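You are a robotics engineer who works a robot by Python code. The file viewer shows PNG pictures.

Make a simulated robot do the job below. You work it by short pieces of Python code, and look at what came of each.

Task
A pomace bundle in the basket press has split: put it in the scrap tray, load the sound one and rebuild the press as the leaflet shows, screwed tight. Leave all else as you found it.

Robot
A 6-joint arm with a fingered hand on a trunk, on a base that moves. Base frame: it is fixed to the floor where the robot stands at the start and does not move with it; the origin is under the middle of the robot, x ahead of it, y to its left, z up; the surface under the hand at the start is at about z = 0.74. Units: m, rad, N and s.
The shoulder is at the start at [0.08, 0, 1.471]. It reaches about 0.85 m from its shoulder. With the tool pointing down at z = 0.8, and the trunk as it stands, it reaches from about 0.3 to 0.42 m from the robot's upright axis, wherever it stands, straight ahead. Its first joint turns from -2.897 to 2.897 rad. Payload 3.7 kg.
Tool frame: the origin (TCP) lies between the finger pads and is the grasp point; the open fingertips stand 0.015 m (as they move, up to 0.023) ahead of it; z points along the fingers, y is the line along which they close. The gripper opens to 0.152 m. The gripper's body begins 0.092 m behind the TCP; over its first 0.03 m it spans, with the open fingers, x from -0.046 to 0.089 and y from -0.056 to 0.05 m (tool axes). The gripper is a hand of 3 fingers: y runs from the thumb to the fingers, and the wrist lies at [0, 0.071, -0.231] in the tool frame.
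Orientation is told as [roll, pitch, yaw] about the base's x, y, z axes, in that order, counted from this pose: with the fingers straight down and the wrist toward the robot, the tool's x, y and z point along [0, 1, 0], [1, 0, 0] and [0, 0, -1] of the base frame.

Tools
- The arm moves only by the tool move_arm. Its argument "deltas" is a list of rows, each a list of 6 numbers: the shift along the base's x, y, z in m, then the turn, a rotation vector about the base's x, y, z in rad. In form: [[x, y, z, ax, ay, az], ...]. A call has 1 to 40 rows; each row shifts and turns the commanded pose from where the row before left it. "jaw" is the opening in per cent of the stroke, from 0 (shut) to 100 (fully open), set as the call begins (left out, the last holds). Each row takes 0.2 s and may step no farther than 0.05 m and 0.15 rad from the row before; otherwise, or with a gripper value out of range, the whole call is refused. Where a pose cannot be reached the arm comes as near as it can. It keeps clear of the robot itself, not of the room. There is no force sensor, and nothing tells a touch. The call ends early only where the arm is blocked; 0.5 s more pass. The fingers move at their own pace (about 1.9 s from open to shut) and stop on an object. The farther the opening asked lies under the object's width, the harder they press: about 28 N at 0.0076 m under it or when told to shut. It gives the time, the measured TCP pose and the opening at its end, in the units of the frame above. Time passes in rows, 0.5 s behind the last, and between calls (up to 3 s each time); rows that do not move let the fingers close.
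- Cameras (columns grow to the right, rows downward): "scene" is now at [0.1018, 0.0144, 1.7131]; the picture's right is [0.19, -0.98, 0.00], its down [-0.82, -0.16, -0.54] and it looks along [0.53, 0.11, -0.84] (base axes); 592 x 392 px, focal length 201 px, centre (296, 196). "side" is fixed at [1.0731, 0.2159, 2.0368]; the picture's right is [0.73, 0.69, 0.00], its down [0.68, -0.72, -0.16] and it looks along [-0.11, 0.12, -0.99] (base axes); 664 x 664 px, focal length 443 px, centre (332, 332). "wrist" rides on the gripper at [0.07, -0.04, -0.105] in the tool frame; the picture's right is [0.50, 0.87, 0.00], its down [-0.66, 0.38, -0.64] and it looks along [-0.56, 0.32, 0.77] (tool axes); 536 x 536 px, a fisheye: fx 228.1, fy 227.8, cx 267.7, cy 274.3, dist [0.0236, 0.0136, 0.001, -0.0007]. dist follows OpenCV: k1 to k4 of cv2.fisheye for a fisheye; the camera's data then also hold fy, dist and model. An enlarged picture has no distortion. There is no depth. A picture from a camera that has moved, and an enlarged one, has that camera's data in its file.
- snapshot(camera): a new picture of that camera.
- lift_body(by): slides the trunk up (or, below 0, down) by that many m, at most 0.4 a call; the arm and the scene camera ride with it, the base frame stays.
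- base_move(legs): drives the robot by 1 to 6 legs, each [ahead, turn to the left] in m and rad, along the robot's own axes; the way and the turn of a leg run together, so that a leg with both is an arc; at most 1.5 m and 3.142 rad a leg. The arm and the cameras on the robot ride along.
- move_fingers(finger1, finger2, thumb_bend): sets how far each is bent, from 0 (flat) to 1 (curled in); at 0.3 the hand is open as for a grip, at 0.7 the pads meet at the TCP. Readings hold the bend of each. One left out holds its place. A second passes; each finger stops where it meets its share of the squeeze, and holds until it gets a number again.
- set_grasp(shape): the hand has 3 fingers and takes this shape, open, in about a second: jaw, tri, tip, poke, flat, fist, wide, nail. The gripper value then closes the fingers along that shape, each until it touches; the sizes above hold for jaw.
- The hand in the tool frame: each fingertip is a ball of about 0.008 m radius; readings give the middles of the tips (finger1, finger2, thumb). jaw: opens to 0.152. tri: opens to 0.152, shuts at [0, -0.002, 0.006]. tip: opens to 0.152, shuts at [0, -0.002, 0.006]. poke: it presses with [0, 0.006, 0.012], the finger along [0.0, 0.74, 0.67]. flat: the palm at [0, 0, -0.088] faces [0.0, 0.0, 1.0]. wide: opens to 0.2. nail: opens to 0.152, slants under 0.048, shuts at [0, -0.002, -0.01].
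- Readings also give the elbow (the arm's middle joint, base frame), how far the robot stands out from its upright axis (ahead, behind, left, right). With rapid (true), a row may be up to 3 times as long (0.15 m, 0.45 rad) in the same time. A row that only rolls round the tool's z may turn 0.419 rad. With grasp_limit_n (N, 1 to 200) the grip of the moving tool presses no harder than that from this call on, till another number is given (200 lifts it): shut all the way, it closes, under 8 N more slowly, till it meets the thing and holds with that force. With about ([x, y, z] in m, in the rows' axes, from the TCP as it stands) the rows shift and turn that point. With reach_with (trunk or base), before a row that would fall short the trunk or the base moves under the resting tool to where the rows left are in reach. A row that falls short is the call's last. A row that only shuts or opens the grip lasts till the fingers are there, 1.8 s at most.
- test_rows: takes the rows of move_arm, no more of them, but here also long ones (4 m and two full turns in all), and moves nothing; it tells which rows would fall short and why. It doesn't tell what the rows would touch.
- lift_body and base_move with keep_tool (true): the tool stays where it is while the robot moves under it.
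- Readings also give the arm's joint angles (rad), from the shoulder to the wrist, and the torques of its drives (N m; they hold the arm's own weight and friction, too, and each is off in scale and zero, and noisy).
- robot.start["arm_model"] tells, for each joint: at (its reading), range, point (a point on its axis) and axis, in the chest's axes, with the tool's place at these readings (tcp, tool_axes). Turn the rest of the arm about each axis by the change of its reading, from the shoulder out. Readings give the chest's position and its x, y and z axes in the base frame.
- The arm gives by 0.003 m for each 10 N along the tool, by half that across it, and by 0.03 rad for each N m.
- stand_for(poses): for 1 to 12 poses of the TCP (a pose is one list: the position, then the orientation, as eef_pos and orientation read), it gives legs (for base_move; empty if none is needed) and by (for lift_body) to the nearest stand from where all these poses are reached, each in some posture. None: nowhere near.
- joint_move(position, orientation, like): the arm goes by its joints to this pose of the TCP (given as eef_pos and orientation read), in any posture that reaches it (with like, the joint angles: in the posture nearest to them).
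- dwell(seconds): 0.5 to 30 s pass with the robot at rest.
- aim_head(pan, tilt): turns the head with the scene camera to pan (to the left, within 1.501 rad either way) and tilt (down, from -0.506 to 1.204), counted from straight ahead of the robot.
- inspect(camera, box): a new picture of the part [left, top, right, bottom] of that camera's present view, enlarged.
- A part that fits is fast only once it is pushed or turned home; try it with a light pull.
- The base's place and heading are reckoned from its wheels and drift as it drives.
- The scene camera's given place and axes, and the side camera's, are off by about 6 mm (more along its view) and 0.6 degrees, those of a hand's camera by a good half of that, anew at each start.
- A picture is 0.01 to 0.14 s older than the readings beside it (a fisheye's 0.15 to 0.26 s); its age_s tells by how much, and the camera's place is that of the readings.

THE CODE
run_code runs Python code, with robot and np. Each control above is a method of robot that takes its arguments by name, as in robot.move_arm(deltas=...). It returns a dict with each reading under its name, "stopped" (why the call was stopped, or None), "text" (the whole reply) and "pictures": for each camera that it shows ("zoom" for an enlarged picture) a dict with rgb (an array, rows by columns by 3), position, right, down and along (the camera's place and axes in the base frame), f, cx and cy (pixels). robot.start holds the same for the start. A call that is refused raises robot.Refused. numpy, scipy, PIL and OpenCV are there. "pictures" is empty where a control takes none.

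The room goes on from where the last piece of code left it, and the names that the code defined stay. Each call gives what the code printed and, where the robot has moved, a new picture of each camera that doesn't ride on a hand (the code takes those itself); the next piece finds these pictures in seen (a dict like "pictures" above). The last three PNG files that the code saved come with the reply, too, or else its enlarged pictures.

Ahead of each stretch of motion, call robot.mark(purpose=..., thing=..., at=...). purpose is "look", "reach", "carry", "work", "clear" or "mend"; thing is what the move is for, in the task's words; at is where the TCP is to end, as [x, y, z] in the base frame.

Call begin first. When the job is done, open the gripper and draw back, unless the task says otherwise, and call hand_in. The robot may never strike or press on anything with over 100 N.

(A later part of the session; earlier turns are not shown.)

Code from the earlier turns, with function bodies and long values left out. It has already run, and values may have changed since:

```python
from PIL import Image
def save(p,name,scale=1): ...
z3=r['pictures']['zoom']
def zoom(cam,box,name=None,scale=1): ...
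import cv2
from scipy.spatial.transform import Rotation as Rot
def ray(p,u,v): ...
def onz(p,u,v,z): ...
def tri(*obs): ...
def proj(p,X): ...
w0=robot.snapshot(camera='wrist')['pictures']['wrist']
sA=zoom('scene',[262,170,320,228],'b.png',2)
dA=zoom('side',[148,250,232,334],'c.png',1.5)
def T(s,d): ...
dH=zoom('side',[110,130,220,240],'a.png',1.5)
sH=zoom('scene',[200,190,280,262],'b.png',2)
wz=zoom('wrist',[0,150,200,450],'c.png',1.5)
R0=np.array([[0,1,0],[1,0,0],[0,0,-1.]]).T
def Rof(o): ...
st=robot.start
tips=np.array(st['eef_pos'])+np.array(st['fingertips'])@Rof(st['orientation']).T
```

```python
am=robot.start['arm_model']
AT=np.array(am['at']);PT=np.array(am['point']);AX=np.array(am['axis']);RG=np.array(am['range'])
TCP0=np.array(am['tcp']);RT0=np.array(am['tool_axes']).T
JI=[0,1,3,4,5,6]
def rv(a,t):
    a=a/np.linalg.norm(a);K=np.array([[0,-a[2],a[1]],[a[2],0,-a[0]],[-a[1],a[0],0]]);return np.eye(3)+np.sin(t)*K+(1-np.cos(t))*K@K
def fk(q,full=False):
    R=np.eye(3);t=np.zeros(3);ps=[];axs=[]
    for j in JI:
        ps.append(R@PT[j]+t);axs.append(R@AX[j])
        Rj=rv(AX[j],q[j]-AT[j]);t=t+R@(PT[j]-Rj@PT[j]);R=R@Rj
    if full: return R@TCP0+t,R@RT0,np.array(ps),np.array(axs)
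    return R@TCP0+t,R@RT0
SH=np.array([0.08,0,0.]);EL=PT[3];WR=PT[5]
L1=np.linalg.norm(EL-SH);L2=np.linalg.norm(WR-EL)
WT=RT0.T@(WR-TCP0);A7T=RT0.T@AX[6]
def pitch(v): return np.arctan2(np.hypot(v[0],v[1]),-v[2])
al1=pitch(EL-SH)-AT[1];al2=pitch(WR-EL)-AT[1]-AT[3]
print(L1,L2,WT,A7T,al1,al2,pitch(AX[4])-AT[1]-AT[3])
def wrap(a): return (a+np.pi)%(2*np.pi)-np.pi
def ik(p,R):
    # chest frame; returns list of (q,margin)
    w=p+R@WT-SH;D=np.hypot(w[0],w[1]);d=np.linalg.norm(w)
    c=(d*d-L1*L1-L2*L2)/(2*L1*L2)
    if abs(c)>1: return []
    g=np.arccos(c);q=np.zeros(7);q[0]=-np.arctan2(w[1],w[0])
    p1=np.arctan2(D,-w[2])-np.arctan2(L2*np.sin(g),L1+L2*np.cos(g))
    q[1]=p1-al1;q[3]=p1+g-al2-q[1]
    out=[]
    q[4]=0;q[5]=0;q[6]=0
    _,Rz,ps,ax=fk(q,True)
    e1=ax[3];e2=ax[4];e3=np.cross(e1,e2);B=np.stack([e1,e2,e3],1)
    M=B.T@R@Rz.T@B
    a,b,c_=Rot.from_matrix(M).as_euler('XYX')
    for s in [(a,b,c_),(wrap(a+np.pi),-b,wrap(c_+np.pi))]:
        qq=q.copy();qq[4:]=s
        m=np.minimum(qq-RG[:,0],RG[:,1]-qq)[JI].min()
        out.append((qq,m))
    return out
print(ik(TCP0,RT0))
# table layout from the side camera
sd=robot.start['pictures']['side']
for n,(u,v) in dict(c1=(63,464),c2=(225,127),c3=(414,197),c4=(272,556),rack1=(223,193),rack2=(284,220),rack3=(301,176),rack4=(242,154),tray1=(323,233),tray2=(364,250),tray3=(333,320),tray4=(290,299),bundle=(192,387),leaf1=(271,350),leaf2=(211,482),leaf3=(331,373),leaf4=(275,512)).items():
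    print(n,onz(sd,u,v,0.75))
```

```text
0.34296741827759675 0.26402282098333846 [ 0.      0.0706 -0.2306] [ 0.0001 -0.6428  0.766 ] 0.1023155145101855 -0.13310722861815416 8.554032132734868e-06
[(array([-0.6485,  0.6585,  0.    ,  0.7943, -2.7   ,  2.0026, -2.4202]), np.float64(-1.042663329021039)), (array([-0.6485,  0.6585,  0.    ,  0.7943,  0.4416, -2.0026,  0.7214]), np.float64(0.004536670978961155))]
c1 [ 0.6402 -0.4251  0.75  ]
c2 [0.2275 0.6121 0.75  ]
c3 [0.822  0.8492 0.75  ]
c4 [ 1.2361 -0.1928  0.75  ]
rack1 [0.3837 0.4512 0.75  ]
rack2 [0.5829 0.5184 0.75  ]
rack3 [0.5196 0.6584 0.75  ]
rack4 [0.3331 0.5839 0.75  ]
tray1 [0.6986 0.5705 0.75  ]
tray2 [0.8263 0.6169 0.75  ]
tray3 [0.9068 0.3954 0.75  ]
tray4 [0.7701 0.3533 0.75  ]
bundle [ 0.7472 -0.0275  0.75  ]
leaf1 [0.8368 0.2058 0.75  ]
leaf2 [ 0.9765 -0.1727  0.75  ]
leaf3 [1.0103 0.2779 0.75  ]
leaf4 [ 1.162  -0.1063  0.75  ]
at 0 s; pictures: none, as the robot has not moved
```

```python
from scipy import ndimage as ndi
U=np.array([0.929,0.370,0]);U/=np.linalg.norm(U);V=np.array([-U[1],U[0],0]);Z=np.array([0,0,1.])
def knot(p,u,v,rad):
    im=p['rgb'].astype(float);g=ndi.gaussian_filter(im[...,0]*0.5+im[...,1]*0.5,1.0)
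    H,W=g.shape;x0,x1,y0,y1=int(max(0,u-rad)),int(min(W,u+rad)),int(max(0,v-rad)),int(min(H,v+rad))
    s=g[y0:y1,x0:x1];bg=np.percentile(s,60);mn=s.min();m=s<(bg+mn)/2
    lab,n=ndi.label(m);k=lab.flat[np.argmin(s)];yy,xx=np.nonzero(lab==k)
    edge=xx.min()==0 or yy.min()==0 or xx.max()==s.shape[1]-1 or yy.max()==s.shape[0]-1
    return xx.mean()+x0,yy.mean()+y0,len(xx),edge,bg-mn
sc0=robot.start['pictures']['scene']
ks={'k1':(443,87),'k2':(559,137),'k3':(601,333),'k4':(536,438),'k5':(483,503),'k6':(511,551),'k7':(821,237),'k8':(709,787),'k9':(349,945)}
ks={k:(115+u/1.5/664*300,120+v/1.5/664*300) for k,(u,v) in ks.items()}
ks.update({'k10':(130,458),'k11':(78,461),'k12':(174,450),'k13':(213,470),'k14':(398,128),'k15':(115,396)})
OBS=[] # (cam key, station, pic-without-rgb, u, v, name, sigma px)
def meta(p): return {k:v for k,v in p.items() if k!='rgb'}
tiles=[]
KP={}
for k,(u,v) in ks.items():
    z=zoom('side',[int(u)-50,int(v)-50,int(u)+50,int(v)+50]);X=onz(sd,u,v,0.755);a,b=proj(z,X)[0]
    r1=knot(z,a,b,55);X=onz(z,r1[0],r1[1],0.755);KP[k]=X
    a,b=proj(sc0,X)[0]
    z2_=zoom('scene',[int(a)-45,int(b)-30,int(a)+45,int(b)+30]);a,b=proj(z2_,X)[0];r2=knot(z2_,a,b,30)
    print(k,X,np.round(r1,1),np.round(r2,1),np.round([r2[0]-a,r2[1]-b],1),tri((z,r1[0],r1[1]),(z2_,r2[0],r2[1])))
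    t=[]
    for zz,r_ in ((z,r1),(z2_,r2)):
        im=zz['rgb'].copy();cv2.circle(im,(int(round(r_[0])),int(round(r_[1]))),2,(0,255,0),-1)
        t.append(cv2.getRectSubPix(im,(120,120),(r_[0],r_[1])))
    tt=np.vstack(t);cv2.putText(tt,k,(2,14),0,0.5,(255,255,255));tiles.append(tt)
    ks[k]=(meta(z),r1,meta(z2_),r2)
tiles.append(np.zeros_like(tiles[0]))
Image.fromarray(np.vstack([np.hstack(tiles[:8]),np.hstack(tiles[8:16])])).save('a.png')
```

```text
k1 [0.3289 0.6506 0.755 ] [383.8 279.6  53.    1.  100.1] [309.2 201.1 451.    1.  106.1] [ 8.8 -0.1] (array([0.3299, 0.6481, 0.7537]), [0.0029, 0.0029])
k2 [0.4478 0.6531 0.755 ] [ 333.5  335.9 1553.     0.    80.3] [310.  197.1 522.    0.   81.1] [ 9.4 -0.9] (array([0.4495, 0.6498, 0.7548]), [0.0034, 0.0034])
k3 [0.6114 0.5413 0.755 ] [ 330.2  333.8 1246.     0.    73.3] [328.3 178.3  66.    1.   81.6] [ 26.4 -23.9] (array([0.6242, 0.5254, 0.7799]), [0.0097, 0.0097])
k4 [0.6393 0.4284 0.755 ] [ 333.7  338.1 1792.     0.    73.5] [295.5 199.  501.    1.   64.7] [-4.5  1.9] (array([0.6379, 0.4305, 0.753 ]), [0.0018, 0.0018])
k5 [0.647  0.3516 0.755 ] [ 332.6  334.8 1469.     0.    79.1] [274.7 195.2 784.    1.   85.9] [-21.8  -2.6] (array([0.6451, 0.3601, 0.7588]), [0.0092, 0.0092])
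k6 [0.698  0.3381 0.755 ] [ 338.6  338.4 1833.     0.    65.2] [324.1 223.5  94.    1.  103.9] [21.6 25.6] (array([0.6921, 0.3312, 0.7253]), [0.01, 0.01])
k7 [0.6954 0.7504 0.755 ] [ 334.8  335.4 1078.     0.    76.5] [305.2 199.9 236.    0.   74.9] [6.5 0.5] (array([0.6963, 0.748 , 0.7541]), [0.0027, 0.0027])
k8 [0.9742 0.3057 0.755 ] [ 336.   334.4 1939.     0.    55.1] [298.3 198.  281.    0.   79. ] [ 1.9 -1. ] (array([0.9745, 0.3047, 0.7561]), [0.001, 0.001])
k9 [ 0.8143 -0.0036  0.755 ] [290.  286.2 332.    1.  107.8] [296.6 209.3 814.    1.   28.5] [-2.6  9.4] (array([ 0.8119, -0.0041,  0.7439]), [0.0013, 0.0013])
k10 [ 0.7663 -0.2819  0.755 ] [ 334.1  331.9 2436.     0.    74.2] [303.  193.3 447.    0.   74.7] [ 2.2 -4. ] (array([ 0.7674, -0.2813,  0.7594]), [0.0011, 0.0011])
k11 [ 0.6754 -0.3926  0.755 ] [ 338.6  355.4 1490.     0.    72.6] [300.  197.5 339.    0.   68.4] [ 3.4 -4.3] (array([ 0.6768, -0.392 ,  0.7597]), [0.0015, 0.0015])
k12 [ 0.8411 -0.1753  0.755 ] [ 347.5  322.1 2173.     0.    64.6] [299.4 196.7 362.    0.   70. ] [ 2.3 -3.1] (array([ 0.8418, -0.1754,  0.7585]), [0.0011, 0.0011])
k13 [ 0.9818 -0.1402  0.755 ] [380.  364.3 518.    1.  118.7] [286.9 178.4 625.    1.  103.3] [-12.4 -22.8] (array([ 0.9833, -0.1273,  0.7835]), [0.0048, 0.0048])
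k14 [0.633  0.9845 0.755 ] [ 333.9  336.3 1915.     0.    79.6] [311.3 201.5 459.    0.   77.8] [9.3 1.4] (array([0.6342, 0.9819, 0.7529]), [0.0035, 0.0035])
k15 [ 0.6069 -0.206   0.755 ] [ 314.3  348.6 1821.     0.    70.7] [300.5 193.5 461.    0.   76.8] [ 4.  -3.8] (array([ 0.6083, -0.2064,  0.759 ]), [0.0016, 0.0016])
at 0 s; pictures: a.png
```

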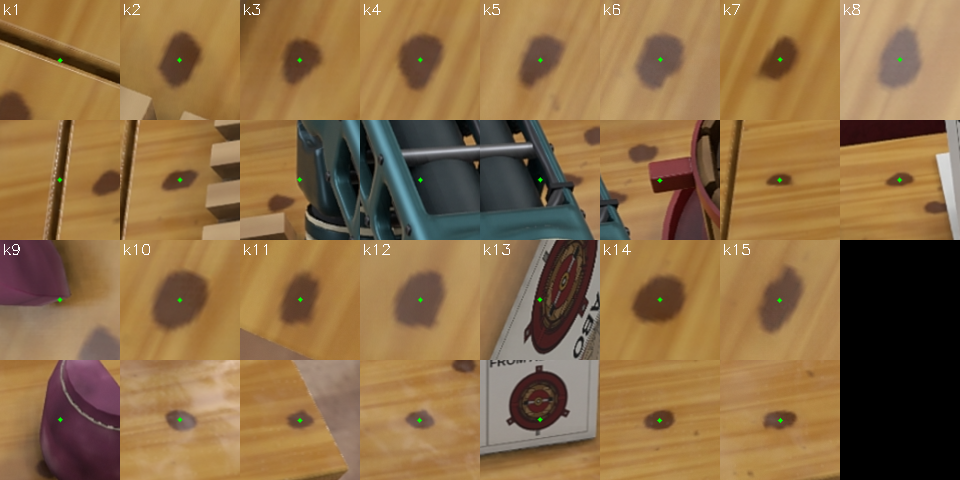

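```python
from scipy.optimize import least_squares
OBS=[]
def ob(cam,stn,p,u,v,name,s=1.0,sc=1.0): OBS.append((cam,stn,meta(p),u/sc,v/sc,name,s))
for k in ['k2','k7','k8','k10','k11','k12','k14','k15']:
    a,r1,b,r2=ks[k];ob('side',0,a,r1[0],r1[1],k,1.5);ob('scene',0,b,r2[0],r2[1],k,1.0)
for k in ['k3','k4','k5','k6']:
    a,r1,b,r2=ks[k];ob('side',0,a,r1[0],r1[1],k,1.5)
ob('scene',0,sH,408,96,'k3',1,2);ob('scene',0,sA,197,299,'k6',1,2)
for n,s,d in [('nut0',(532,103),(295,409)),('ubn1',(388,331),(308,164)),('ubn2',(723,277),(82,640)),('lug1',(213,349),(660,43)),('lug2',(208,320),(719,63)),('knobp',(369,143),(421,185)),('knobm',(694,95),(199,662))]:
    ob('scene',0,sA,*s,n,1.5,2);ob('side',0,dA,*d,n,2.5,1.5)
ob('scene',0,sA,884,624,'boltR',1,2);ob('side',0,z3,146,518,'boltR',2)
FIX={} # name -> (station, position, sigma)
CUR=0
COR={'side':np.zeros(6),'scene':np.zeros(6),'wrist':np.zeros(6)};STN={};PTS={};ZT=0.755
def corr(p,cam,stn=None,C=None,S=None):
    C=COR if C is None else C;S=STN if S is None else S
    if stn is None: stn=CUR
    q=dict(p);R=np.stack([p['right'],p['down'],p['along']],1).astype(float);c=C[cam]
    pos=np.array(p['position'],float)+R@c[:3];R=R@Rot.from_rotvec(c[3:]).as_matrix()
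    if cam=='side': stn=0
    if stn!=CUR:
        s=S[stn];Rz=rv(Z,s[2]);pos=Rz@(pos-PIV)+PIV+[s[0],s[1],0];R=Rz@R
    q['position']=pos;q['right'],q['down'],q['along']=R.T
    return q
PIV=np.array([0.6,0.15,0])
def BA(verbose=True,thr=2.5):
    global ZT
    names=sorted({o[5] for o in OBS});sts=[s for s in range(CUR)]
    for s in sts: STN.setdefault(s,np.zeros(3))
    x0=[]
    for n in names:
        if n not in PTS:
            oo=[(corr(o[2],o[0],o[1]),o[3],o[4]) for o in OBS if o[5]==n]
            PTS[n]=FIX[n][1] if n in FIX else (tri(*oo)[0] if len(oo)>1 else onz(*oo[0],ZT))
        x0+=list(PTS[n])
    N=len(x0);x0=np.r_[x0,COR['side'],COR['scene'],COR['wrist'],ZT,np.ravel([STN[s] for s in sts])]
    idx={n:i for i,n in enumerate(names)}
    def unpack(x):
        return x[:N].reshape(-1,3),{'side':x[N:N+6],'scene':x[N+6:N+12],'wrist':x[N+12:N+18]},x[N+18],{s:x[N+19+3*i:N+22+3*i] for i,s in enumerate(sts)}
    groups={}
    for i,o in enumerate(OBS): groups.setdefault((o[0],o[1],tuple(o[2]['position']),tuple(o[2]['along']),o[2]['f'],o[2]['cx'],o[2]['cy']),[]).append(i)
    G=[(OBS[g[0]],g,np.array([idx[OBS[i][5]] for i in g]),np.array([OBS[i][3:5] for i in g],float),np.array([OBS[i][6] for i in g],float)) for g in groups.values()]
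    kn=[idx[n] for n in names if n[0]=='k' and n[1].isdigit()]
    def res(x):
        P,C,zt,S=unpack(x);r=np.zeros((len(OBS),2))
        for o,g,ii,uv,sg in G: r[g]=(proj(corr(o[2],o[0],o[1],C,S),P[ii])-uv)/sg[:,None]
        r=[r.ravel(),(P[kn,2]-zt)/0.0003,[(zt-0.745)/0.02]]
        for c,k in (('side',1),('scene',1),('wrist',.55)): r.append(C[c]/(k*np.array([.004,.004,.007,.007,.007,.007])))
        for s in sts: r.append(S[s]/[.02,.02,.03])
        for n in names:
            if n in FIX:
                st_,X,sg=FIX[n]
                if st_!=CUR: X=rv(Z,S[st_][2])@(X-PIV)+PIV+[S[st_][0],S[st_][1],0]
                r.append((P[idx[n]]-X)/sg)
        return np.concatenate(r)
    sol=least_squares(res,x0,loss='soft_l1',f_scale=2,x_scale=0.01)
    P,C,ZT,S=unpack(sol.x);COR.update(C);STN.update(S)
    for n in names: PTS[n]=P[idx[n]]
    r=res(sol.x)[:2*len(OBS)].reshape(-1,2)
    if verbose:
        print('rms',np.sqrt((r**2).mean()),'table',ZT);print(COR,STN)
        for o,e in zip(OBS,r):
            if np.abs(e).max()>thr: print('  out',o[0],o[1],o[5],e)
BA()
for k in PTS: print(k,PTS[k],proj(w0,PTS[k])[0]*1.5)
save(w0,'a.png',2.5)
```

```text
rms 0.2484766508816552 table 0.7518205048645286
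{'side': array([ 0.0009, -0.0005,  0.0021, -0.0041, -0.0012,  0.0001]), 'scene': array([ 0.0011,  0.0002, -0.0016, -0.0017, -0.    ,  0.0041]), 'wrist': array([0., 0., 0., 0., 0., 0.])} {}
boltR [0.5977 0.0217 0.761 ] [422.9345 512.5299]
k10 [ 0.7685 -0.2864  0.7518] [412.4247 591.453 ]
k11 [ 0.6772 -0.3978  0.7518] [355.7181 597.5824]
k12 [ 0.8433 -0.1797  0.7518] [467.7211 581.0644]
k14 [0.6364 0.9791 0.7518] [875.8268  -9.2521]
k15 [ 0.6088 -0.2106  0.7518] [362.2094 565.4338]
k2 [0.4511 0.6487 0.7518] [677.1583 -11.9215]
k3 [0.6146 0.5369 0.7518] [720.2008 204.6374]
k4 [0.642  0.4246 0.7518] [667.1311 301.9098]
k5 [0.6496 0.3478 0.7518] [623.3272 357.8212]
k6 [0.7006 0.3342 0.7518] [637.0638 386.5736]
k7 [0.6984 0.746  0.7518] [836.4594 136.7556]
k8 [0.9767 0.3022 0.7518] [693.6003 468.5499]
knobm [0.6373 0.1082 1.0248] [516.8039 701.5388]
knobp [0.5984 0.2056 1.0253] [577.892  687.7342]
lug1 [0.5692 0.2625 0.9322] [587.969  535.5709]
lug2 [0.5813 0.2682 0.9308] [602.679  532.5198]
nut0 [0.6176 0.1569 1.0336] [544.4225 705.9753]
ubn1 [0.5573 0.1923 0.9815] [517.1264 636.9892]
ubn2 [0.5981 0.0904 0.9822] [469.7171 663.8653]
at 0 s; pictures: a.png
```

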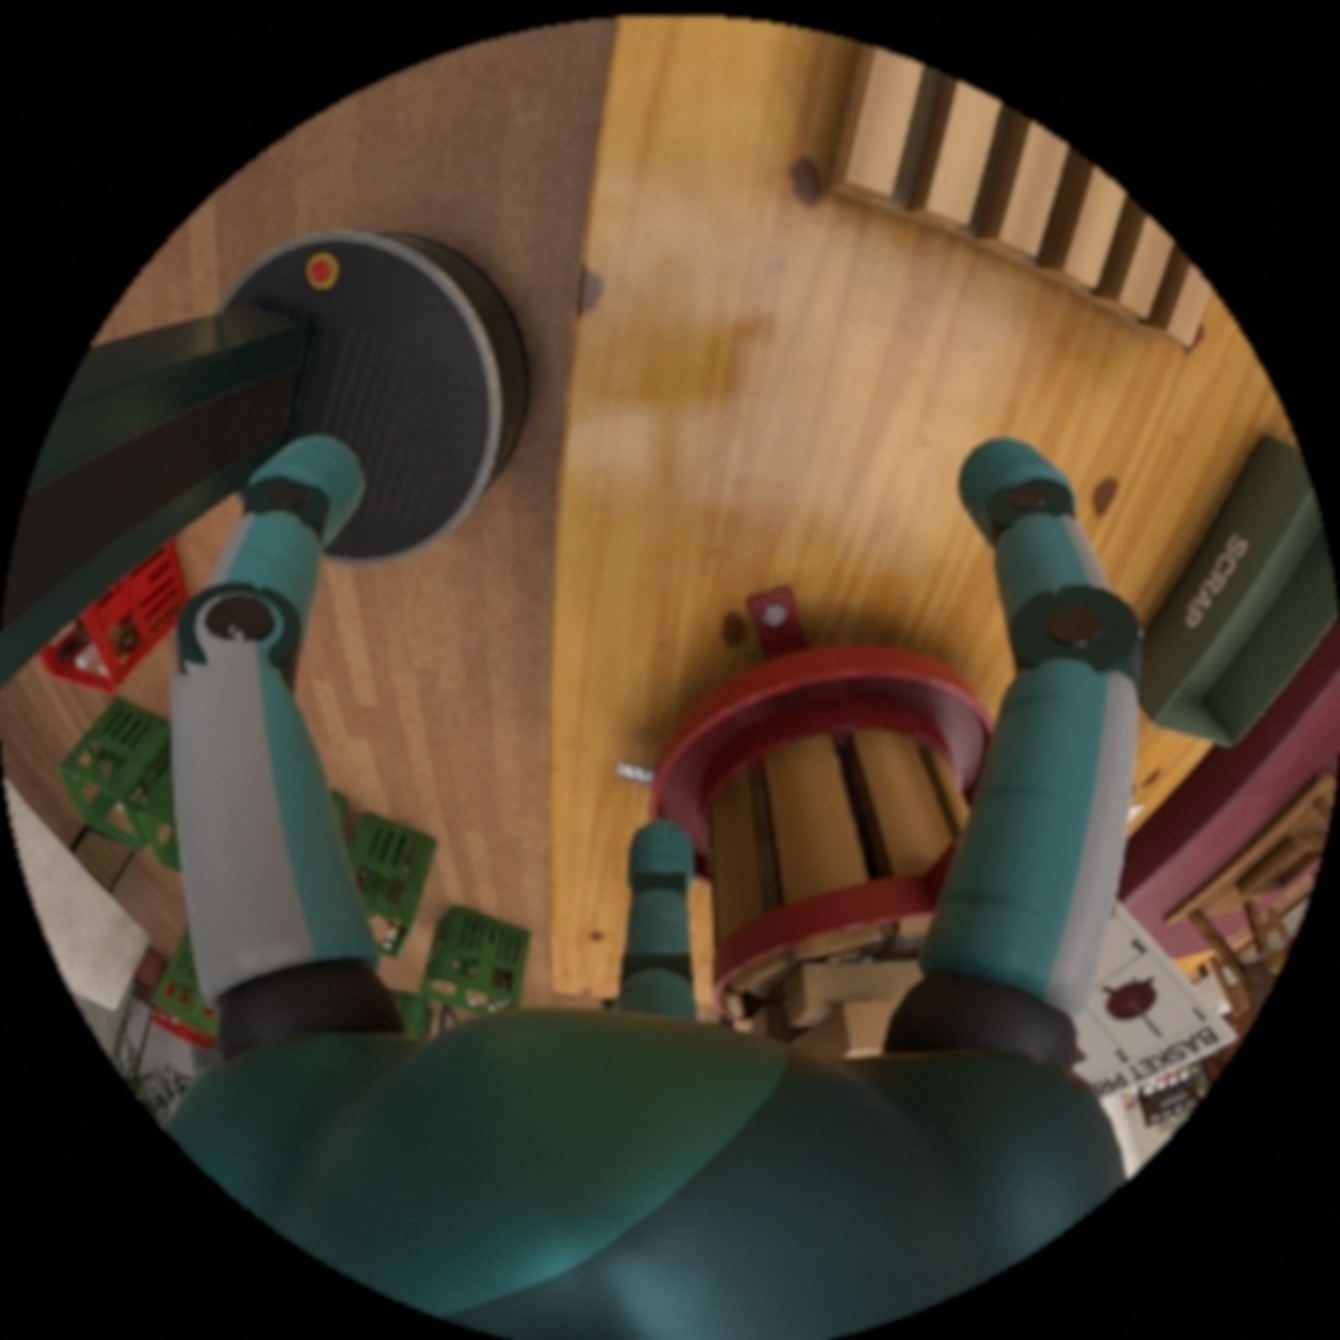

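```python
for n,uv in dict(k4=(1104,496),k11=(597,936),k8=(1152,779)).items(): ob('wrist',0,w0,*uv,n,0.5,2.5)
dR=zoom('side',[215,140,315,240],'a.png',1.5)
BA()
# finger joint caps
p0=np.array(st['eef_pos']);Rs=Rof(st['orientation'])
FA=np.radians([30,150,270])
def fpt(i,r,z,w): 
    a=FA[i];return np.array([r*np.cos(a)-w*np.sin(a),r*np.sin(a)+w*np.cos(a),z])
capobs=[('wrist',w0,2.5,0,'A',-1,(1076,625)),('wrist',w0,2.5,0,'B',-1,(1025,498)),('wrist',w0,2.5,2,'A',1,(241,617)),('wrist',w0,2.5,2,'B',1,(289,498)),
('side',dH,1.5,0,'A',1,(723,543)),('side',dH,1.5,0,'B',1,(797,583)),('side',dH,1.5,1,'A',-1,(437,817)),('side',dH,1.5,1,'B',-1,(469,902)),
('scene',sH,2,2,'A',-1,(567,517)),('scene',sH,2,2,'B',-1,(578,584)),
('wrist',w0,2.5,0,'T',0,(1012,488)),('wrist',w0,2.5,2,'T',0,(313,485)),('wrist',w0,2.5,1,'T',0,(661,850)),('side',dH,1.5,0,'T',0,(828,588)),('side',dH,1.5,1,'T',0,(455,935)),('scene',sH,2,2,'T',0,(561,607))]
def rs(x):
    J=dict(A=x[0:3],B=x[3:6],T=x[6:9]);r=[]
    off={'side':x[9:12],'scene':x[12:15],'wrist':x[15:18]}
    for cam,p,sc,i,j,s,uv in capobs:
        X=p0+Rs@fpt(i,J[j][0],J[j][1],s*J[j][2])+off[cam]
        r+=list((proj(corr(p,cam),X)[0]-np.array(uv)/sc)/(3 if j=='T' else 1))
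    return np.r_[r,x[8]/.001,x[9:15]/.006,x[15:18]/.002]
s_=least_squares(rs,[.075,-.04,.01,.085,-.015,.01,.087,0,0]+[0]*9,x_scale=.01);print(s_.x.reshape(-1,3));print(s_.fun)
```

```text
rms 3.8096710644489216 table 0.7340285275439284
{'side': array([ 0.0019,  0.0021,  0.0034, -0.0074,  0.0033,  0.0007]), 'scene': array([ 0.0018,  0.0031,  0.0038, -0.0037,  0.0007,  0.0053]), 'wrist': array([ 0.    ,  0.0003, -0.0057, -0.0083, -0.0093, -0.0136])} {}
  out wrist 0 k11 [-0.64   33.9996]
  out wrist 0 k8 [-0.5672 -5.2026]
[[ 0.0705 -0.0561  0.0116]
 [ 0.082  -0.0224  0.0105]
 [ 0.087  -0.0006 -0.    ]
 [ 0.0075  0.0008 -0.0073]
 [ 0.0036 -0.0023  0.0014]
 [-0.0024  0.0018  0.0007]]
[-1.3949  0.4477  1.5047  0.0378 -1.1736  0.4859  1.5804 -1.3259  1.0812  0.9084  1.1692  1.3212 -0.5154 -0.5402 -1.8385 -1.4478  0.4561  0.7557
 -0.4534 -0.8954 -0.5468  0.4386  0.8428  0.3268  0.0969 -0.0677  0.1348 -1.2481 -0.      0.3373 -0.2265  0.5665 -0.      1.2567  0.1318 -1.218
  0.6063 -0.3762  0.2289 -1.21    0.879   0.3291]
at 0 s; pictures: a.png
```

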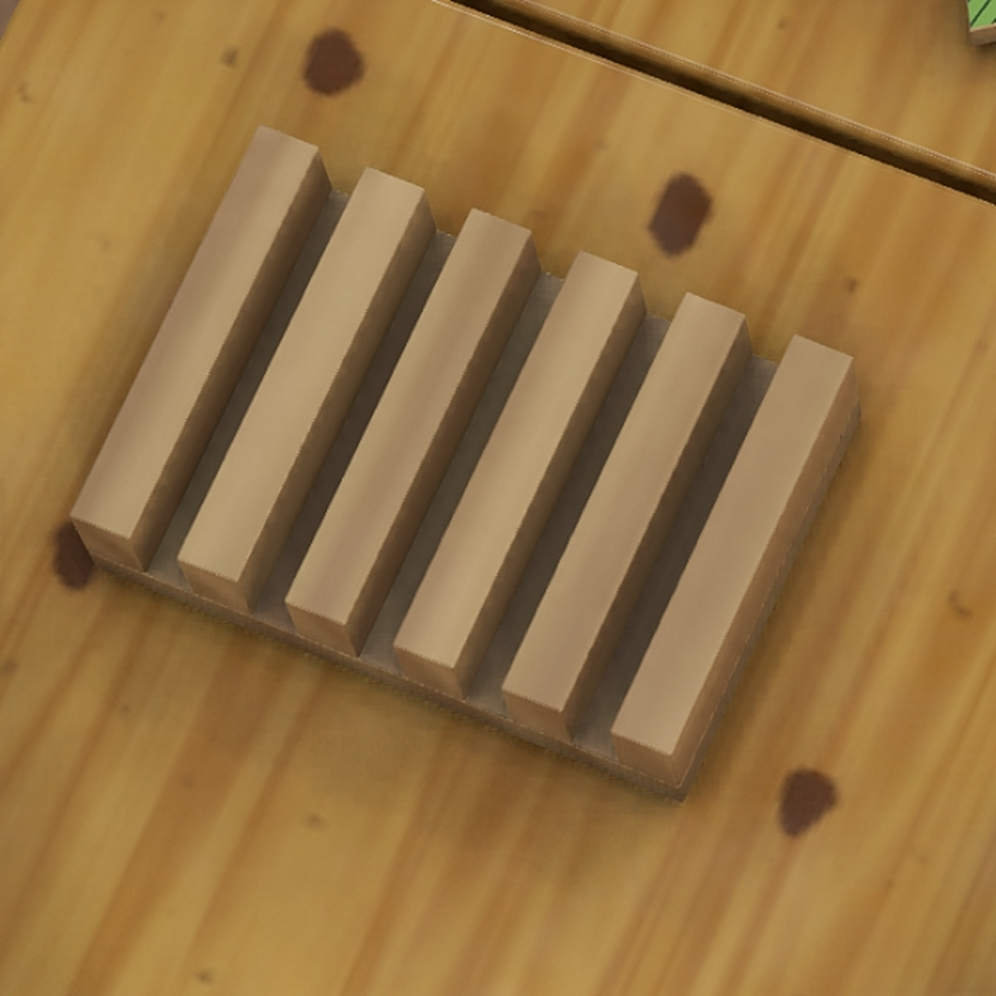

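```python
OBS=[o for o in OBS if not(o[0]=='wrist' and o[5]=='k11')]
ob('wrist',0,w0,597,936,'k15',0.5,2.5)
for n,d,s,w in [('r1',(72,514),(405,476),(843,178)),('r2',(131,537),(406,442),(889,197)),('r3',(673,755),(413,114),(1187,348)),('r4',(258,126),(88,529),None),('r5',(853,357),(128,154),None)]:
    ob('side',0,dR,*d,n,1.5,1.5);ob('scene',0,sH,*s,n,1,2)
    if w: ob('wrist',0,w0,*w,n,0.8,2.5)
J=dict(A=s_.x[0:3],B=s_.x[3:6],T=s_.x[6:9])
for cam,p,sc,i,j,s,uv in capobs:
    if j=='T': continue
    n=f'h{i}{j}{s}';FIX[n]=(0,p0+Rs@fpt(i,J[j][0],J[j][1],s*J[j][2]),0.002);ob(cam,0,p,*uv,n,1.5,sc)
BA()
for k in PTS: print(k,PTS[k])
```

```text
rms 0.37525521204400625 table 0.7460527546023775
{'side': array([ 0.0013, -0.0001, -0.    , -0.0044, -0.0024,  0.0018]), 'scene': array([ 0.0002,  0.0041, -0.0062, -0.0034,  0.0018,  0.0057]), 'wrist': array([ 0.0009,  0.0018, -0.0013,  0.0004, -0.0009, -0.0051])} {}
boltR [0.5939 0.0194 0.7553]
k10 [ 0.7653 -0.2912  0.7461]
k11 [ 0.6732 -0.4033  0.746 ]
k12 [ 0.8408 -0.1839  0.746 ]
k14 [0.6347 0.9823 0.746 ]
k15 [ 0.6045 -0.2146  0.746 ]
k2 [0.4476 0.6506 0.7461]
k3 [0.6119 0.5377 0.7461]
k4 [0.6392 0.4249 0.746 ]
k5 [0.6468 0.3474 0.7461]
k6 [0.6981 0.3336 0.746 ]
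k7 [0.6966 0.7479 0.7461]
k8 [0.976  0.301  0.7461]
knobm [0.6342 0.1066 1.021 ]
knobp [0.5953 0.2047 1.0215]
lug1 [0.566  0.262  0.9278]
lug2 [0.5781 0.2677 0.9263]
nut0 [0.6145 0.1557 1.0298]
ubn1 [0.5539 0.1914 0.9774]
ubn2 [0.5947 0.0888 0.9782]
h0A-1 [0.4254 0.3643 0.9825]
h0A1 [0.4448 0.3526 0.9834]
h0B-1 [0.432  0.3731 0.9488]
h0B1 [0.4493 0.363  0.9498]
h1A-1 [0.4455 0.242  0.9831]
h1B-1 [0.4506 0.2316 0.9492]
h2A-1 [0.3308 0.2867 0.9833]
h2A1 [0.3315 0.3098 0.9809]
h2B-1 [0.3185 0.2871 0.9491]
h2B1 [0.3196 0.3082 0.9483]
r1 [0.3993 0.442  0.7819]
r2 [0.4172 0.4488 0.7805]
r3 [0.5852 0.5124 0.7797]
r4 [0.3501 0.5706 0.7822]
r5 [0.5356 0.642  0.7806]
at 0 s; pictures: none, as the robot has not moved
```

```python
C=PTS['nut0']*[1,1,0]
d=PTS['ubn1']-PTS['ubn2'];print(np.degrees(np.arctan2(-d[0],d[1])))
def uvz(X): X=np.atleast_2d(X)-C;return np.squeeze(np.stack([X@U,X@V,X[:,2]],1))
def W(u,v,z): return C+u*U+v*V+z*Z
cS=corr(sA,'scene');cD=corr(dA,'side')
def show(p,sc,pts,z):
    for a in pts: print(a,uvz(onz(p,a[0]/sc,a[1]/sc,z)))
def onu(p,a,b,u):
    o,d=ray(p,a,b);return o+d*(u-(o-C)@U)/(d@U)
print('far upper top');show(cD,1.5,[(575,268),(688,311),(353,752),(474,797)],0.978)
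print('near upper top');show(cS,2,[(380,268),(388,331),(711,218),(723,277)],0.978)
print('near upper bottom',uvz(onu(cS,395/2,366/2,-0.043)),uvz(onu(cS,722/2,312/2,-0.043)))
print('lower top');show(cD,1.5,[(746,409),(697,516),(627,675),(581,786)],0.956);show(cS,2,[(436,394),(514,384),(617,370),(697,358)],0.956)
print('lower bottom',[uvz(onu(cS,a/2,b/2,-0.055)) for a,b in [(440,430),(516,420),(620,403),(696,391)]])
def circ(r,z,c=(0,0),n=90): return np.array([W(c[0]+r*np.cos(t),c[1]+r*np.sin(t),z) for t in np.linspace(0,2*np.pi,n)])
def overlay(p,curves,name,sc=2,dots=False):
    im=cv2.resize(p['rgb'],None,fx=sc,fy=sc,interpolation=cv2.INTER_CUBIC)
    for c in curves:
        uv=(proj(p,c)+0.0)*sc
        if len(uv)==1: cv2.circle(im,tuple(int(x) for x in uv[0]),3,(0,255,0),1)
        else: cv2.polylines(im,[np.round(uv*8).astype(np.int32)],False,(0,255,0),1,cv2.LINE_AA,3)
    Image.fromarray(im).save(name)
def fitcirc(obs,r0,z0,free=False):
    def f(x):
        c=np.array(x[2:4]) if free else np.zeros(2)
        return [np.linalg.norm(uvz(onz(p,a/sc,b/sc,x[1]))[:2]-c)-x[0] for p,sc,pts in obs for a,b in pts]
    s=least_squares(f,[r0,z0]+([0,0] if free else []),x_scale=.01);return s.x,np.abs(s.fun).max()
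print('disc top',fitcirc([(cS,2,[(394,190),(679,170),(540,303)]),(cD,1.5,[(141,480),(600,470),(370,688),(372,241)])],.047,.985))
print('hoop top outer',fitcirc([(cS,2,[(296,320),(790,280),(555,499)]),(cD,1.5,[(66,540),(862,520),(470,925),(480,148)])],.09,.93))
print('nut top',fitcirc([(cS,2,[(479,105),(585,101),(532,62),(533,145)]),(cD,1.5,[(211,409),(379,409),(295,327),(295,491)])],.016,1.03))
print('bore',fitcirc([(cS,2,[(506,103),(558,103),(532,83),(533,123)]),(cD,1.5,[(252,409),(338,409),(295,366),(295,452)])],.008,1.03))
def onaxis(p,a,b):
    o,d=ray(p,a,b);t=-((o-C)[:2]@d[:2])/(d[:2]@d[:2]);X=o+t*d;return uvz(X)
print('spindle top',onaxis(cD,312/1.5,423/1.5))
print('nut bottom, boss bottom (near side)',uvz(onu(cS,536/2,199/2,-0.0165)),uvz(onu(cS,538/2,224/2,-0.0175)),'disc bottom',uvz(onu(cS,541/2,314/2,-0.047)))
print('knob ends');show(cS,2,[(335,146),(728,93)],1.021)
print('split');show(cD,1.5,[(352,832),(612,268)],0.91);show(cS,2,[(352,333),(733,273)],0.91)
print('stave top inner');show(cD,1.5,[(799,463),(780,640),(433,868),(614,825)],0.928);show(cS,2,[(452,446),(567,458)],0.928)
```

```text
21.671739890770734
far upper top
(575, 268) [0.0185 0.0552 0.978 ]
(688, 311) [0.0442 0.0554 0.978 ]
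(353, 752) [ 0.0187 -0.0555  0.978 ]
(474, 797) [ 0.0457 -0.0549  0.978 ]
near upper top
(380, 268) [-0.0182  0.0557  0.978 ]
(388, 331) [-0.0434  0.0564  0.978 ]
(711, 218) [-0.019  -0.0557  0.978 ]
(723, 277) [-0.0432 -0.0548  0.978 ]
near upper bottom [-0.043   0.0559  0.956 ] [-0.043  -0.0549  0.9569]
lower top
(746, 409) [0.0561 0.0439 0.956 ]
(697, 516) [0.056  0.0188 0.956 ]
(627, 675) [ 0.0564 -0.018   0.956 ]
(581, 786) [ 0.0572 -0.0432  0.956 ]
(436, 394) [-0.0564  0.0441  0.956 ]
(514, 384) [-0.0574  0.0182  0.956 ]
(617, 370) [-0.0585 -0.0162  0.956 ]
(697, 358) [-0.0588 -0.0432  0.956 ]
lower bottom [array([-0.055 ,  0.0444,  0.9308]), array([-0.055 ,  0.0184,  0.9293]), array([-0.055 , -0.0175,  0.9293]), array([-0.055 , -0.0439,  0.929 ])]
disc top (array([0.0475, 0.9861]), np.float64(0.0006621537705829156))
hoop top outer (array([0.0867, 0.9268]), np.float64(0.0005584185517050061))
nut top (array([0.0168, 1.0297]), np.float64(0.0005258086698085342))
bore (array([0.0084, 1.0298]), np.float64(0.0005684980216685061))
spindle top [-0.   -0.    1.02]
nut bottom, boss bottom (near side) [-0.0165  0.0023  1.0005] [-0.0175  0.0023  0.9878] disc bottom [-0.047   0.0065  0.9791]
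knob ends
(335, 146) [0.0015 0.0637 1.021 ]
(728, 93) [-0.0012 -0.0643  1.021 ]
split
(352, 832) [-0.0017 -0.0681  0.91  ]
(612, 268) [-0.0016  0.069   0.91  ]
(352, 333) [0.0035 0.0688 0.91  ]
(733, 273) [ 0.0032 -0.0692  0.91  ]
stave top inner
(799, 463) [0.0615 0.0412 0.928 ]
(780, 640) [0.0737 0.0038 0.928 ]
(433, 868) [ 0.0249 -0.0695  0.928 ]
(614, 825) [ 0.0572 -0.0466  0.928 ]
(452, 446) [-0.0603  0.0412  0.928 ]
(567, 458) [-0.0723  0.0039  0.928 ]
at 0 s; pictures: none, as the robot has not moved
```

```python
sB=zoom('scene',[305,170,350,204],'a.png',2)
dB=zoom('side',[155,352,225,422],'b.png',1.5)
zz=zoom('scene',[272,195,310,222]);im=(255*(zz['rgb']/255.)**0.5).astype(np.uint8);Image.fromarray(im).resize((1184,784),Image.LANCZOS).save('c.png')
```

```text
at 0 s; pictures: a.png, b.png, c.png
```

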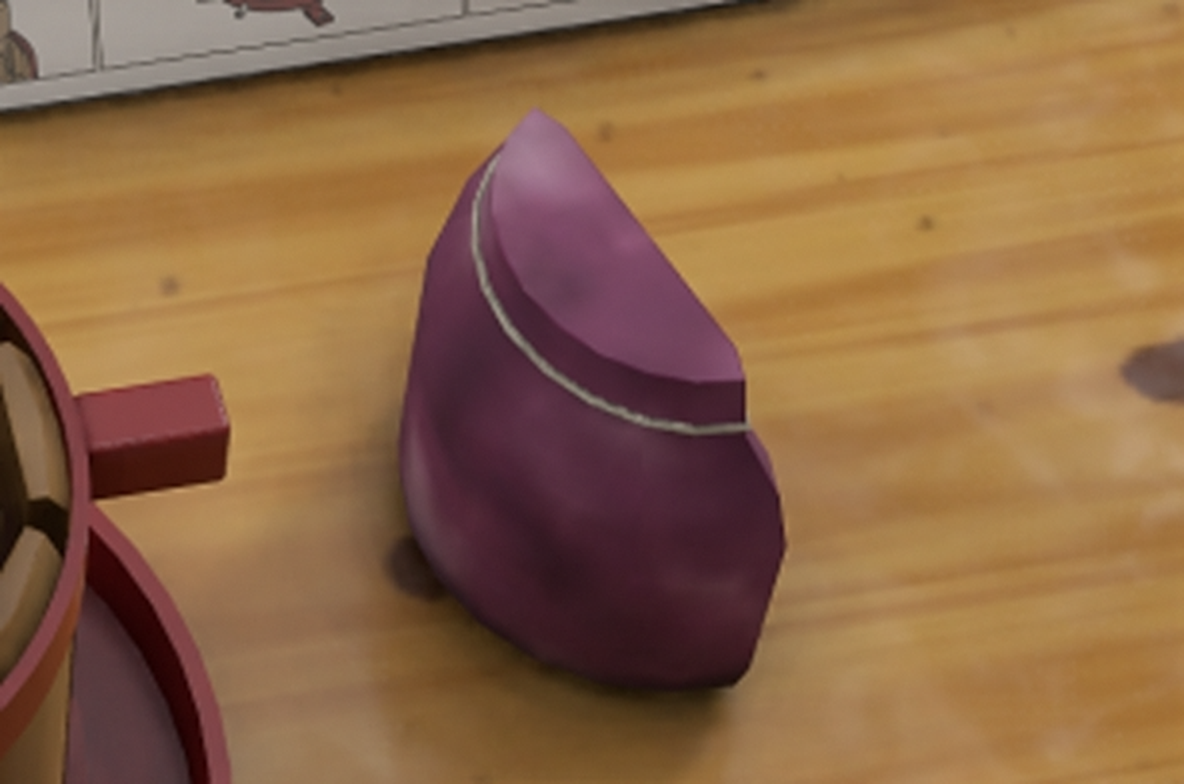

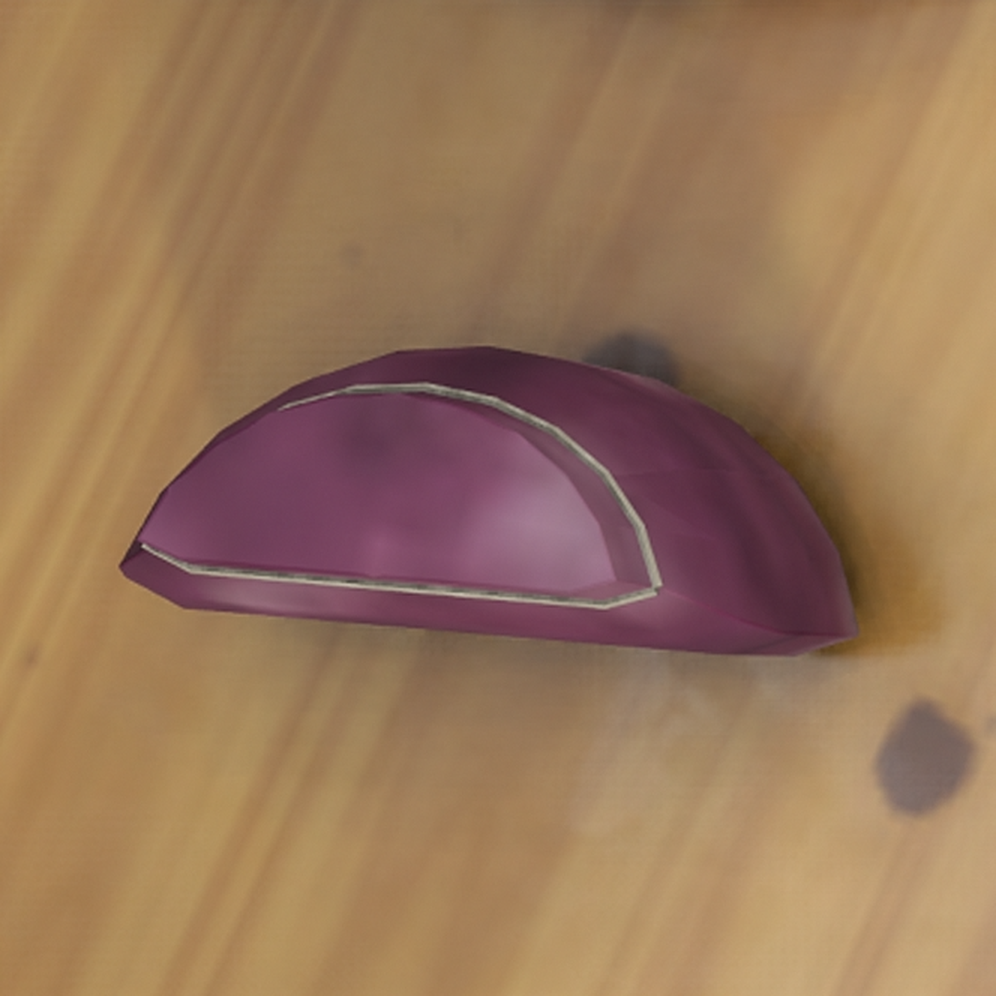

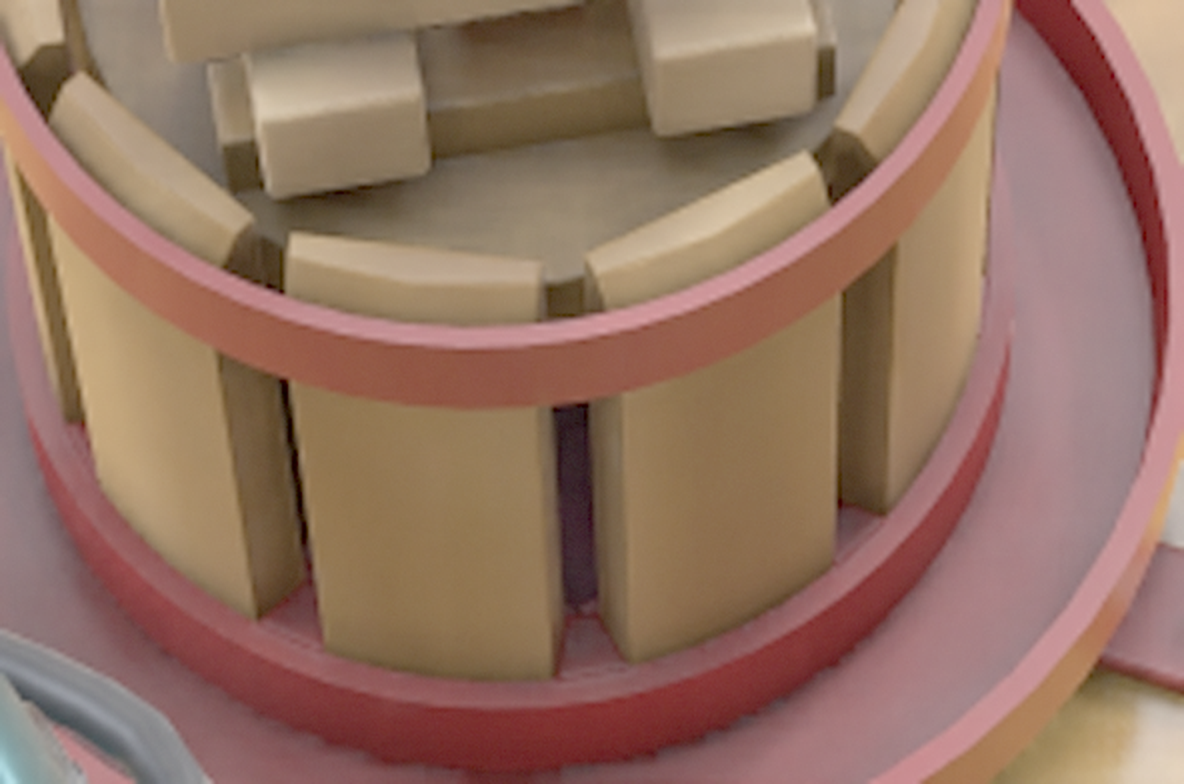

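```python
cSB=corr(sB,'scene');cDB=corr(dB,'side')
def T2(s,d): X,e=tri((cSB,s[0]/2,s[1]/2),(cDB,d[0]/1.5,d[1]/1.5));return uvz(X),e
print('top far tip',T2((535,108),(616,578)))
print('top near tip',T2((745,380),(143,530)))
print('string near tip',T2((748,427),(142,545)))
print('shoulder near tip',T2((786,540),(119,568)))
zt=T2((535,108),(616,578))[0][2]
print('top outline side');show(cDB,1.5,[(616,578),(574,591),(185,562),(143,530),(168,490),(215,445),(280,410),(345,395),(415,393),(480,408),(540,450),(585,500),(604,540)],zt)
print('top outline scene');show(cSB,2,[(535,108),(565,125),(738,348),(745,380),(700,381),(650,374),(600,355),(555,322),(520,280),(497,228),(493,190)],zt)
print('bottom');show(cSB,2,[(733,686),(660,689),(590,680),(520,650),(460,600),(415,535)],ZT);show(cDB,1.5,[(859,632),(800,655),(838,560),(770,450),(670,385)],ZT)
print('shoulder');show(cDB,1.5,[(119,568),(185,608),(395,351),(490,346)],ZT+0.085)
```

```text
top far tip (array([ 0.1109, -0.2227,  0.8625]), [0.0006, 0.0006])
top near tip (array([ 0.0258, -0.2478,  0.8628]), [0.0013, 0.0013])
string near tip (array([ 0.022 , -0.2508,  0.8487]), [0.0001, 0.0001])
shoulder near tip (array([ 0.0089, -0.2604,  0.8188]), [0.0007, 0.0007])
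top outline side
(616, 578) [ 0.1111 -0.2222  0.8625]
(574, 591) [ 0.1048 -0.2272  0.8625]
(185, 562) [ 0.0357 -0.249   0.8625]
(143, 530) [ 0.026  -0.2465  0.8625]
(168, 490) [ 0.0272 -0.2382  0.8625]
(215, 445) [ 0.0318 -0.2274  0.8625]
(280, 410) [ 0.0403 -0.2171  0.8625]
(345, 395) [ 0.0503 -0.2101  0.8625]
(415, 393) [ 0.0623 -0.205   0.8625]
(480, 408) [ 0.0747 -0.203   0.8625]
(540, 450) [ 0.0882 -0.2059  0.8625]
(585, 500) [ 0.0998 -0.2112  0.8625]
(604, 540) [ 0.1061 -0.2166  0.8625]
top outline scene
(535, 108) [ 0.1108 -0.2233  0.8625]
(565, 125) [ 0.1046 -0.2289  0.8625]
(738, 348) [ 0.0347 -0.2502  0.8625]
(745, 380) [ 0.0258 -0.2492  0.8625]
(700, 381) [ 0.0275 -0.2391  0.8625]
(650, 374) [ 0.0315 -0.2285  0.8625]
(600, 355) [ 0.0387 -0.2189  0.8625]
(555, 322) [ 0.0496 -0.2113  0.8625]
(520, 280) [ 0.0627 -0.2066  0.8625]
(497, 228) [ 0.0782 -0.2053  0.8625]
(493, 190) [ 0.0891 -0.2073  0.8625]
bottom
(733, 686) [ 0.0139 -0.2616  0.7461]
(660, 689) [ 0.0164 -0.2437  0.7461]
(590, 680) [ 0.0222 -0.2275  0.7461]
(520, 650) [ 0.0339 -0.2129  0.7461]
(460, 600) [ 0.051  -0.2021  0.7461]
(415, 535) [ 0.072  -0.1959  0.7461]
(859, 632) [ 0.1278 -0.2246  0.7461]
(800, 655) [ 0.1186 -0.2333  0.7461]
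(838, 560) [ 0.1179 -0.213   0.7461]
(770, 450) [ 0.096  -0.1978  0.7461]
(670, 385) [ 0.0716 -0.1933  0.7461]
shoulder
(119, 568) [ 0.0135 -0.2583  0.8311]
(185, 608) [ 0.0283 -0.2605  0.8311]
(395, 351) [ 0.045  -0.2016  0.8311]
(490, 346) [ 0.0615 -0.194   0.8311]
at 0 s; pictures: none, as the robot has not moved
```

```python
def Ryaw(y): return rv(Z,y)@R0
def ranges(ok,vals):
    out=[];s=None
    for o,v in zip(list(ok)+[False],list(vals)+[0]):
        if o and s is None: s=v
        if o: e=v
        if not o and s is not None: out.append((int(s),int(e)));s=None
    return out
ys=np.arange(0,181,5)
print('dist',[0.3,0.35,0.4,0.45,0.5,0.55,0.6,0.65])
for dz in [-0.3,-0.35,-0.4,-0.45,-0.5,-0.55,-0.6,-0.65,-0.7]:
    row=[]
    for D in [0.3,0.35,0.4,0.45,0.5,0.55,0.6,0.65]:
        ok=[any(m>0.03 for q,m in ik(np.array([0.08+D,0,dz]),Ryaw(np.radians(y)))) for y in ys]
        row.append(str(ranges(ok,ys)).ljust(13))
    print(dz,*row)
zoom('scene',[100,200,420,330],'a.png',2)
```

```text
dist [0.3, 0.35, 0.4, 0.45, 0.5, 0.55, 0.6, 0.65]
-0.3 []            []            []            [(135, 165)]  [(115, 165)]  [(95, 165)]   [(95, 165)]   [(135, 170)] 
-0.35 [(165, 165)]  [(145, 165)]  [(130, 165)]  [(115, 165)]  [(105, 165)]  [(80, 165)]   [(100, 170)]  [(145, 170)] 
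-0.4 [(125, 165)]  [(120, 165)]  [(110, 165)]  [(100, 165)]  [(90, 170)]   [(70, 170)]   [(110, 170)]  [(165, 170)] 
-0.45 [(110, 170)]  [(105, 170)]  [(100, 170)]  [(90, 170)]   [(70, 170)]   [(85, 170)]   [(125, 170)]  []           
-0.5 [(95, 170)]   [(90, 170)]   [(85, 170)]   [(70, 170)]   [(55, 170)]   [(100, 170)]  [(145, 170)]  []           
-0.55 [(85, 170)]   [(75, 170)]   [(65, 170)]   [(25, 170)]   [(85, 170)]   [(125, 170)]  []            []           
-0.6 [(65, 170)]   [(55, 170)]   [(0, 170)]    [(70, 170)]   [(110, 170)]  [(170, 175)]  []            []           
-0.65 [(30, 175)]   [(0, 170)]    [(65, 170)]   [(105, 175)]  [(155, 175)]  []            []            []           
-0.7 [(0, 175)]    [(70, 175)]   [(110, 175)]  [(160, 175)]  []            []            []            []
at 0 s; pictures: a.png
```

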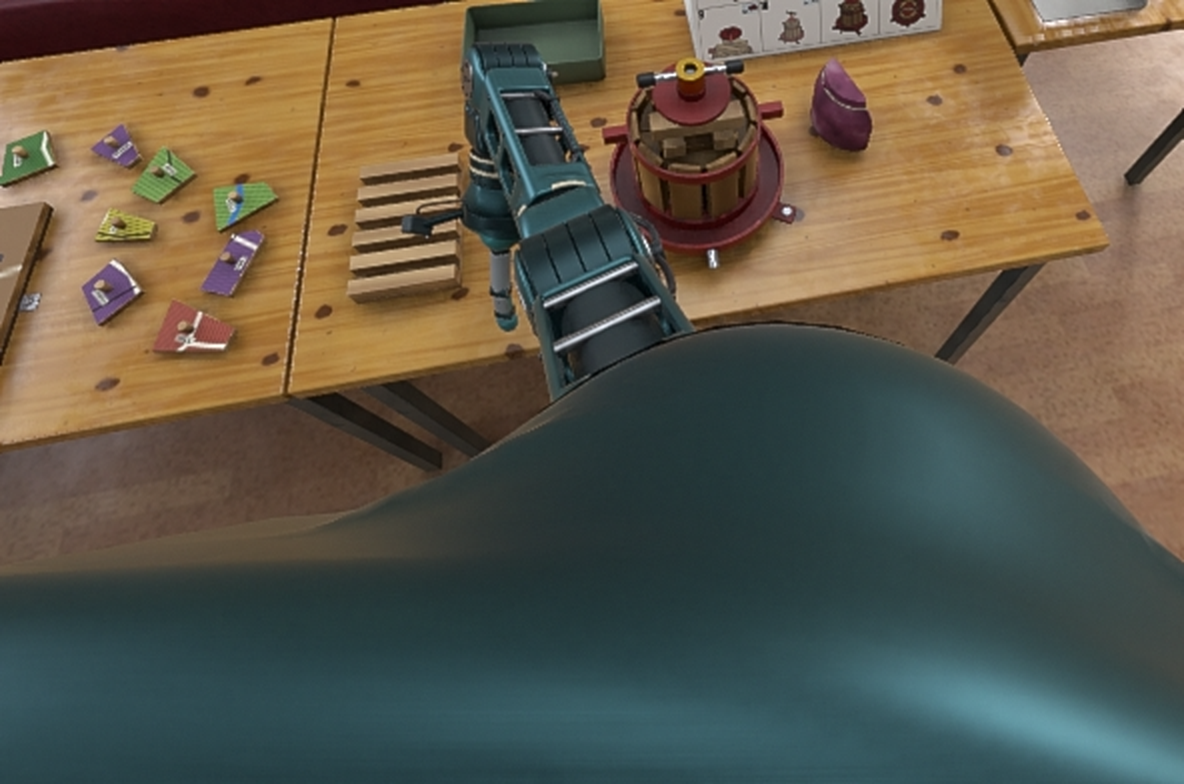

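```python
from scipy.spatial.transform import Slerp
S={'p':np.array(st['eef_pos']),'R':Rof(st['orientation']),'r':st}
LOG=[]
def upd(r,quiet=False):
    S['r']=r;S['pm']=np.array(r['eef_pos']);S['Rm']=Rof(r['orientation']);LOG.append({k:v for k,v in r.items() if k not in('pictures','text')})
    e=Rot.from_matrix(S['Rm']@S['R'].T).as_rotvec()
    if not quiet: print('t',r['time_s'],'stop',r['stopped'],'uvz',uvz(S['pm']),'err',S['pm']-S['p'],e,'w',r['grip_width'],'bend',r['bend'],'chest',r['chest position'][2],'\n q',r['joint angles'],'tq',r['joint torques'])
    return r
def path(wps,v=0.035,w=0.13,acc=0.012,blend=0.02,vend=0.004):
    # wps: list of (p,R[,vmax for the leg]); smooth corners, ease in and out
    P=[S['p']]+[np.array(a[0],float) for a in wps];Rr=[S['R']]+[a[1] for a in wps];vs=[a[2] if len(a)>2 else v for a in wps]
    pp=[P[0]];qq=[Rot.from_matrix(Rr[0]).as_quat()];vv=[vs[0]];k=v/w;ds=0.0005
    for i in range(len(wps)):
        dr=Rot.from_matrix(Rr[i+1]@Rr[i].T).as_rotvec();L=max(np.linalg.norm(P[i+1]-P[i]),k*np.linalg.norm(dr));n=max(1,int(np.ceil(L/ds)))
        ts=np.arange(1,n+1)/n
        pp+=list(P[i]+ts[:,None]*(P[i+1]-P[i]));qq+=list((Rot.from_rotvec(ts[:,None]*dr)*Rot.from_matrix(Rr[i])).as_quat());vv+=[vs[i]]*n
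    pp=np.array(pp);qq=np.array(qq);vv=np.array(vv)
    for i in range(1,len(qq)):
        if qq[i]@qq[i-1]<0: qq[i]*=-1
    N=len(pp);h=int(blend/ds);X=np.hstack([pp,qq]);cs=np.vstack([np.zeros(7),np.cumsum(X,0)])
    hh=np.minimum(h,np.minimum(np.arange(N),N-1-np.arange(N)));ii=np.arange(N);X=(cs[ii+hh+1]-cs[ii-hh])/(2*hh+1)[:,None]
    vv[0]=min(vv[0],vend*1.5);vv[-1]=min(vv[-1],vend)
    for i in range(1,N): vv[i]=min(vv[i],np.sqrt(vv[i-1]**2+2*acc*ds))
    for i in range(N-2,-1,-1): vv[i]=min(vv[i],np.sqrt(vv[i+1]**2+2*acc*ds))
    t=np.r_[0,np.cumsum(ds/(0.5*(vv[1:]+vv[:-1])))];n=max(1,int(np.ceil(t[-1])));tt=np.arange(1,n+1)*t[-1]/n
    Y=np.stack([np.interp(tt,t,X[:,j]) for j in range(7)],1)
    return [(y[:3],Rot.from_quat(y[3:]).as_matrix()) for y in Y]
def rows(ps):
    p,R=S['p'],S['R'];out=[]
    for a,b in ps: out.append([float(x) for x in np.r_[a-p,Rot.from_matrix(b@R.T).as_rotvec()]]);p,R=a,b
    return out
def chest(): r=S['r'];return np.array(r['chest position']),np.array(r['chest axes']).T
def margin(p,R,ch=None,dz=0):
    c,A=chest() if ch is None else ch
    s=ik(A.T@(p-c-[0,0,dz]),A.T@R)
    s=[x for x in s if x[0][5]<0.0 or x[1]>0]
    return max(s,key=lambda x:x[1]) if s else (None,-9)
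def check(ps,test=True):
    m=[margin(*a)[1] for a in ps];print(len(ps),'rows; margins',np.round(m,2))
    if test: print(robot.test_rows(deltas=rows(ps)[:40])['text'][:600])
def run(ps,jaw=None,quiet=False,**kw):
    for i in range(0,len(ps),40):
        part=ps[i:i+40];a=dict(deltas=rows(part),**kw)
        if jaw is not None: a['jaw']=float(jaw)
        r=robot.move_arm(**a);S['p'],S['R']=part[-1];upd(r,quiet and not r['stopped'])
        if r['stopped']: print(r['text']);raise RuntimeError('stopped')
    return r
def Y(deg): return Ryaw(np.radians(deg)+np.arctan2(U[1],U[0]))
ps=path([(S['p']+[0.01,0,0.015],Y(-60)),(W(-0.12,0.19,1.0),Y(-100)),(W(-0.09,0.17,1.065),Y(-140))],v=0.035,w=0.14)
check(ps)
```

```text
17 rows; margins [0.   0.02 0.05 0.09 0.14 0.19 0.22 0.26 0.29 0.33 0.37 0.4  0.43 0.45 0.41 0.33 0.29]
every row is in reach
fingertips at the last pose, as now bent (base frame): [[0.513, 0.209, 1.058], [0.385, 0.278, 1.058], [0.509, 0.354, 1.059]]
at 0 s; pictures: scene, side
```

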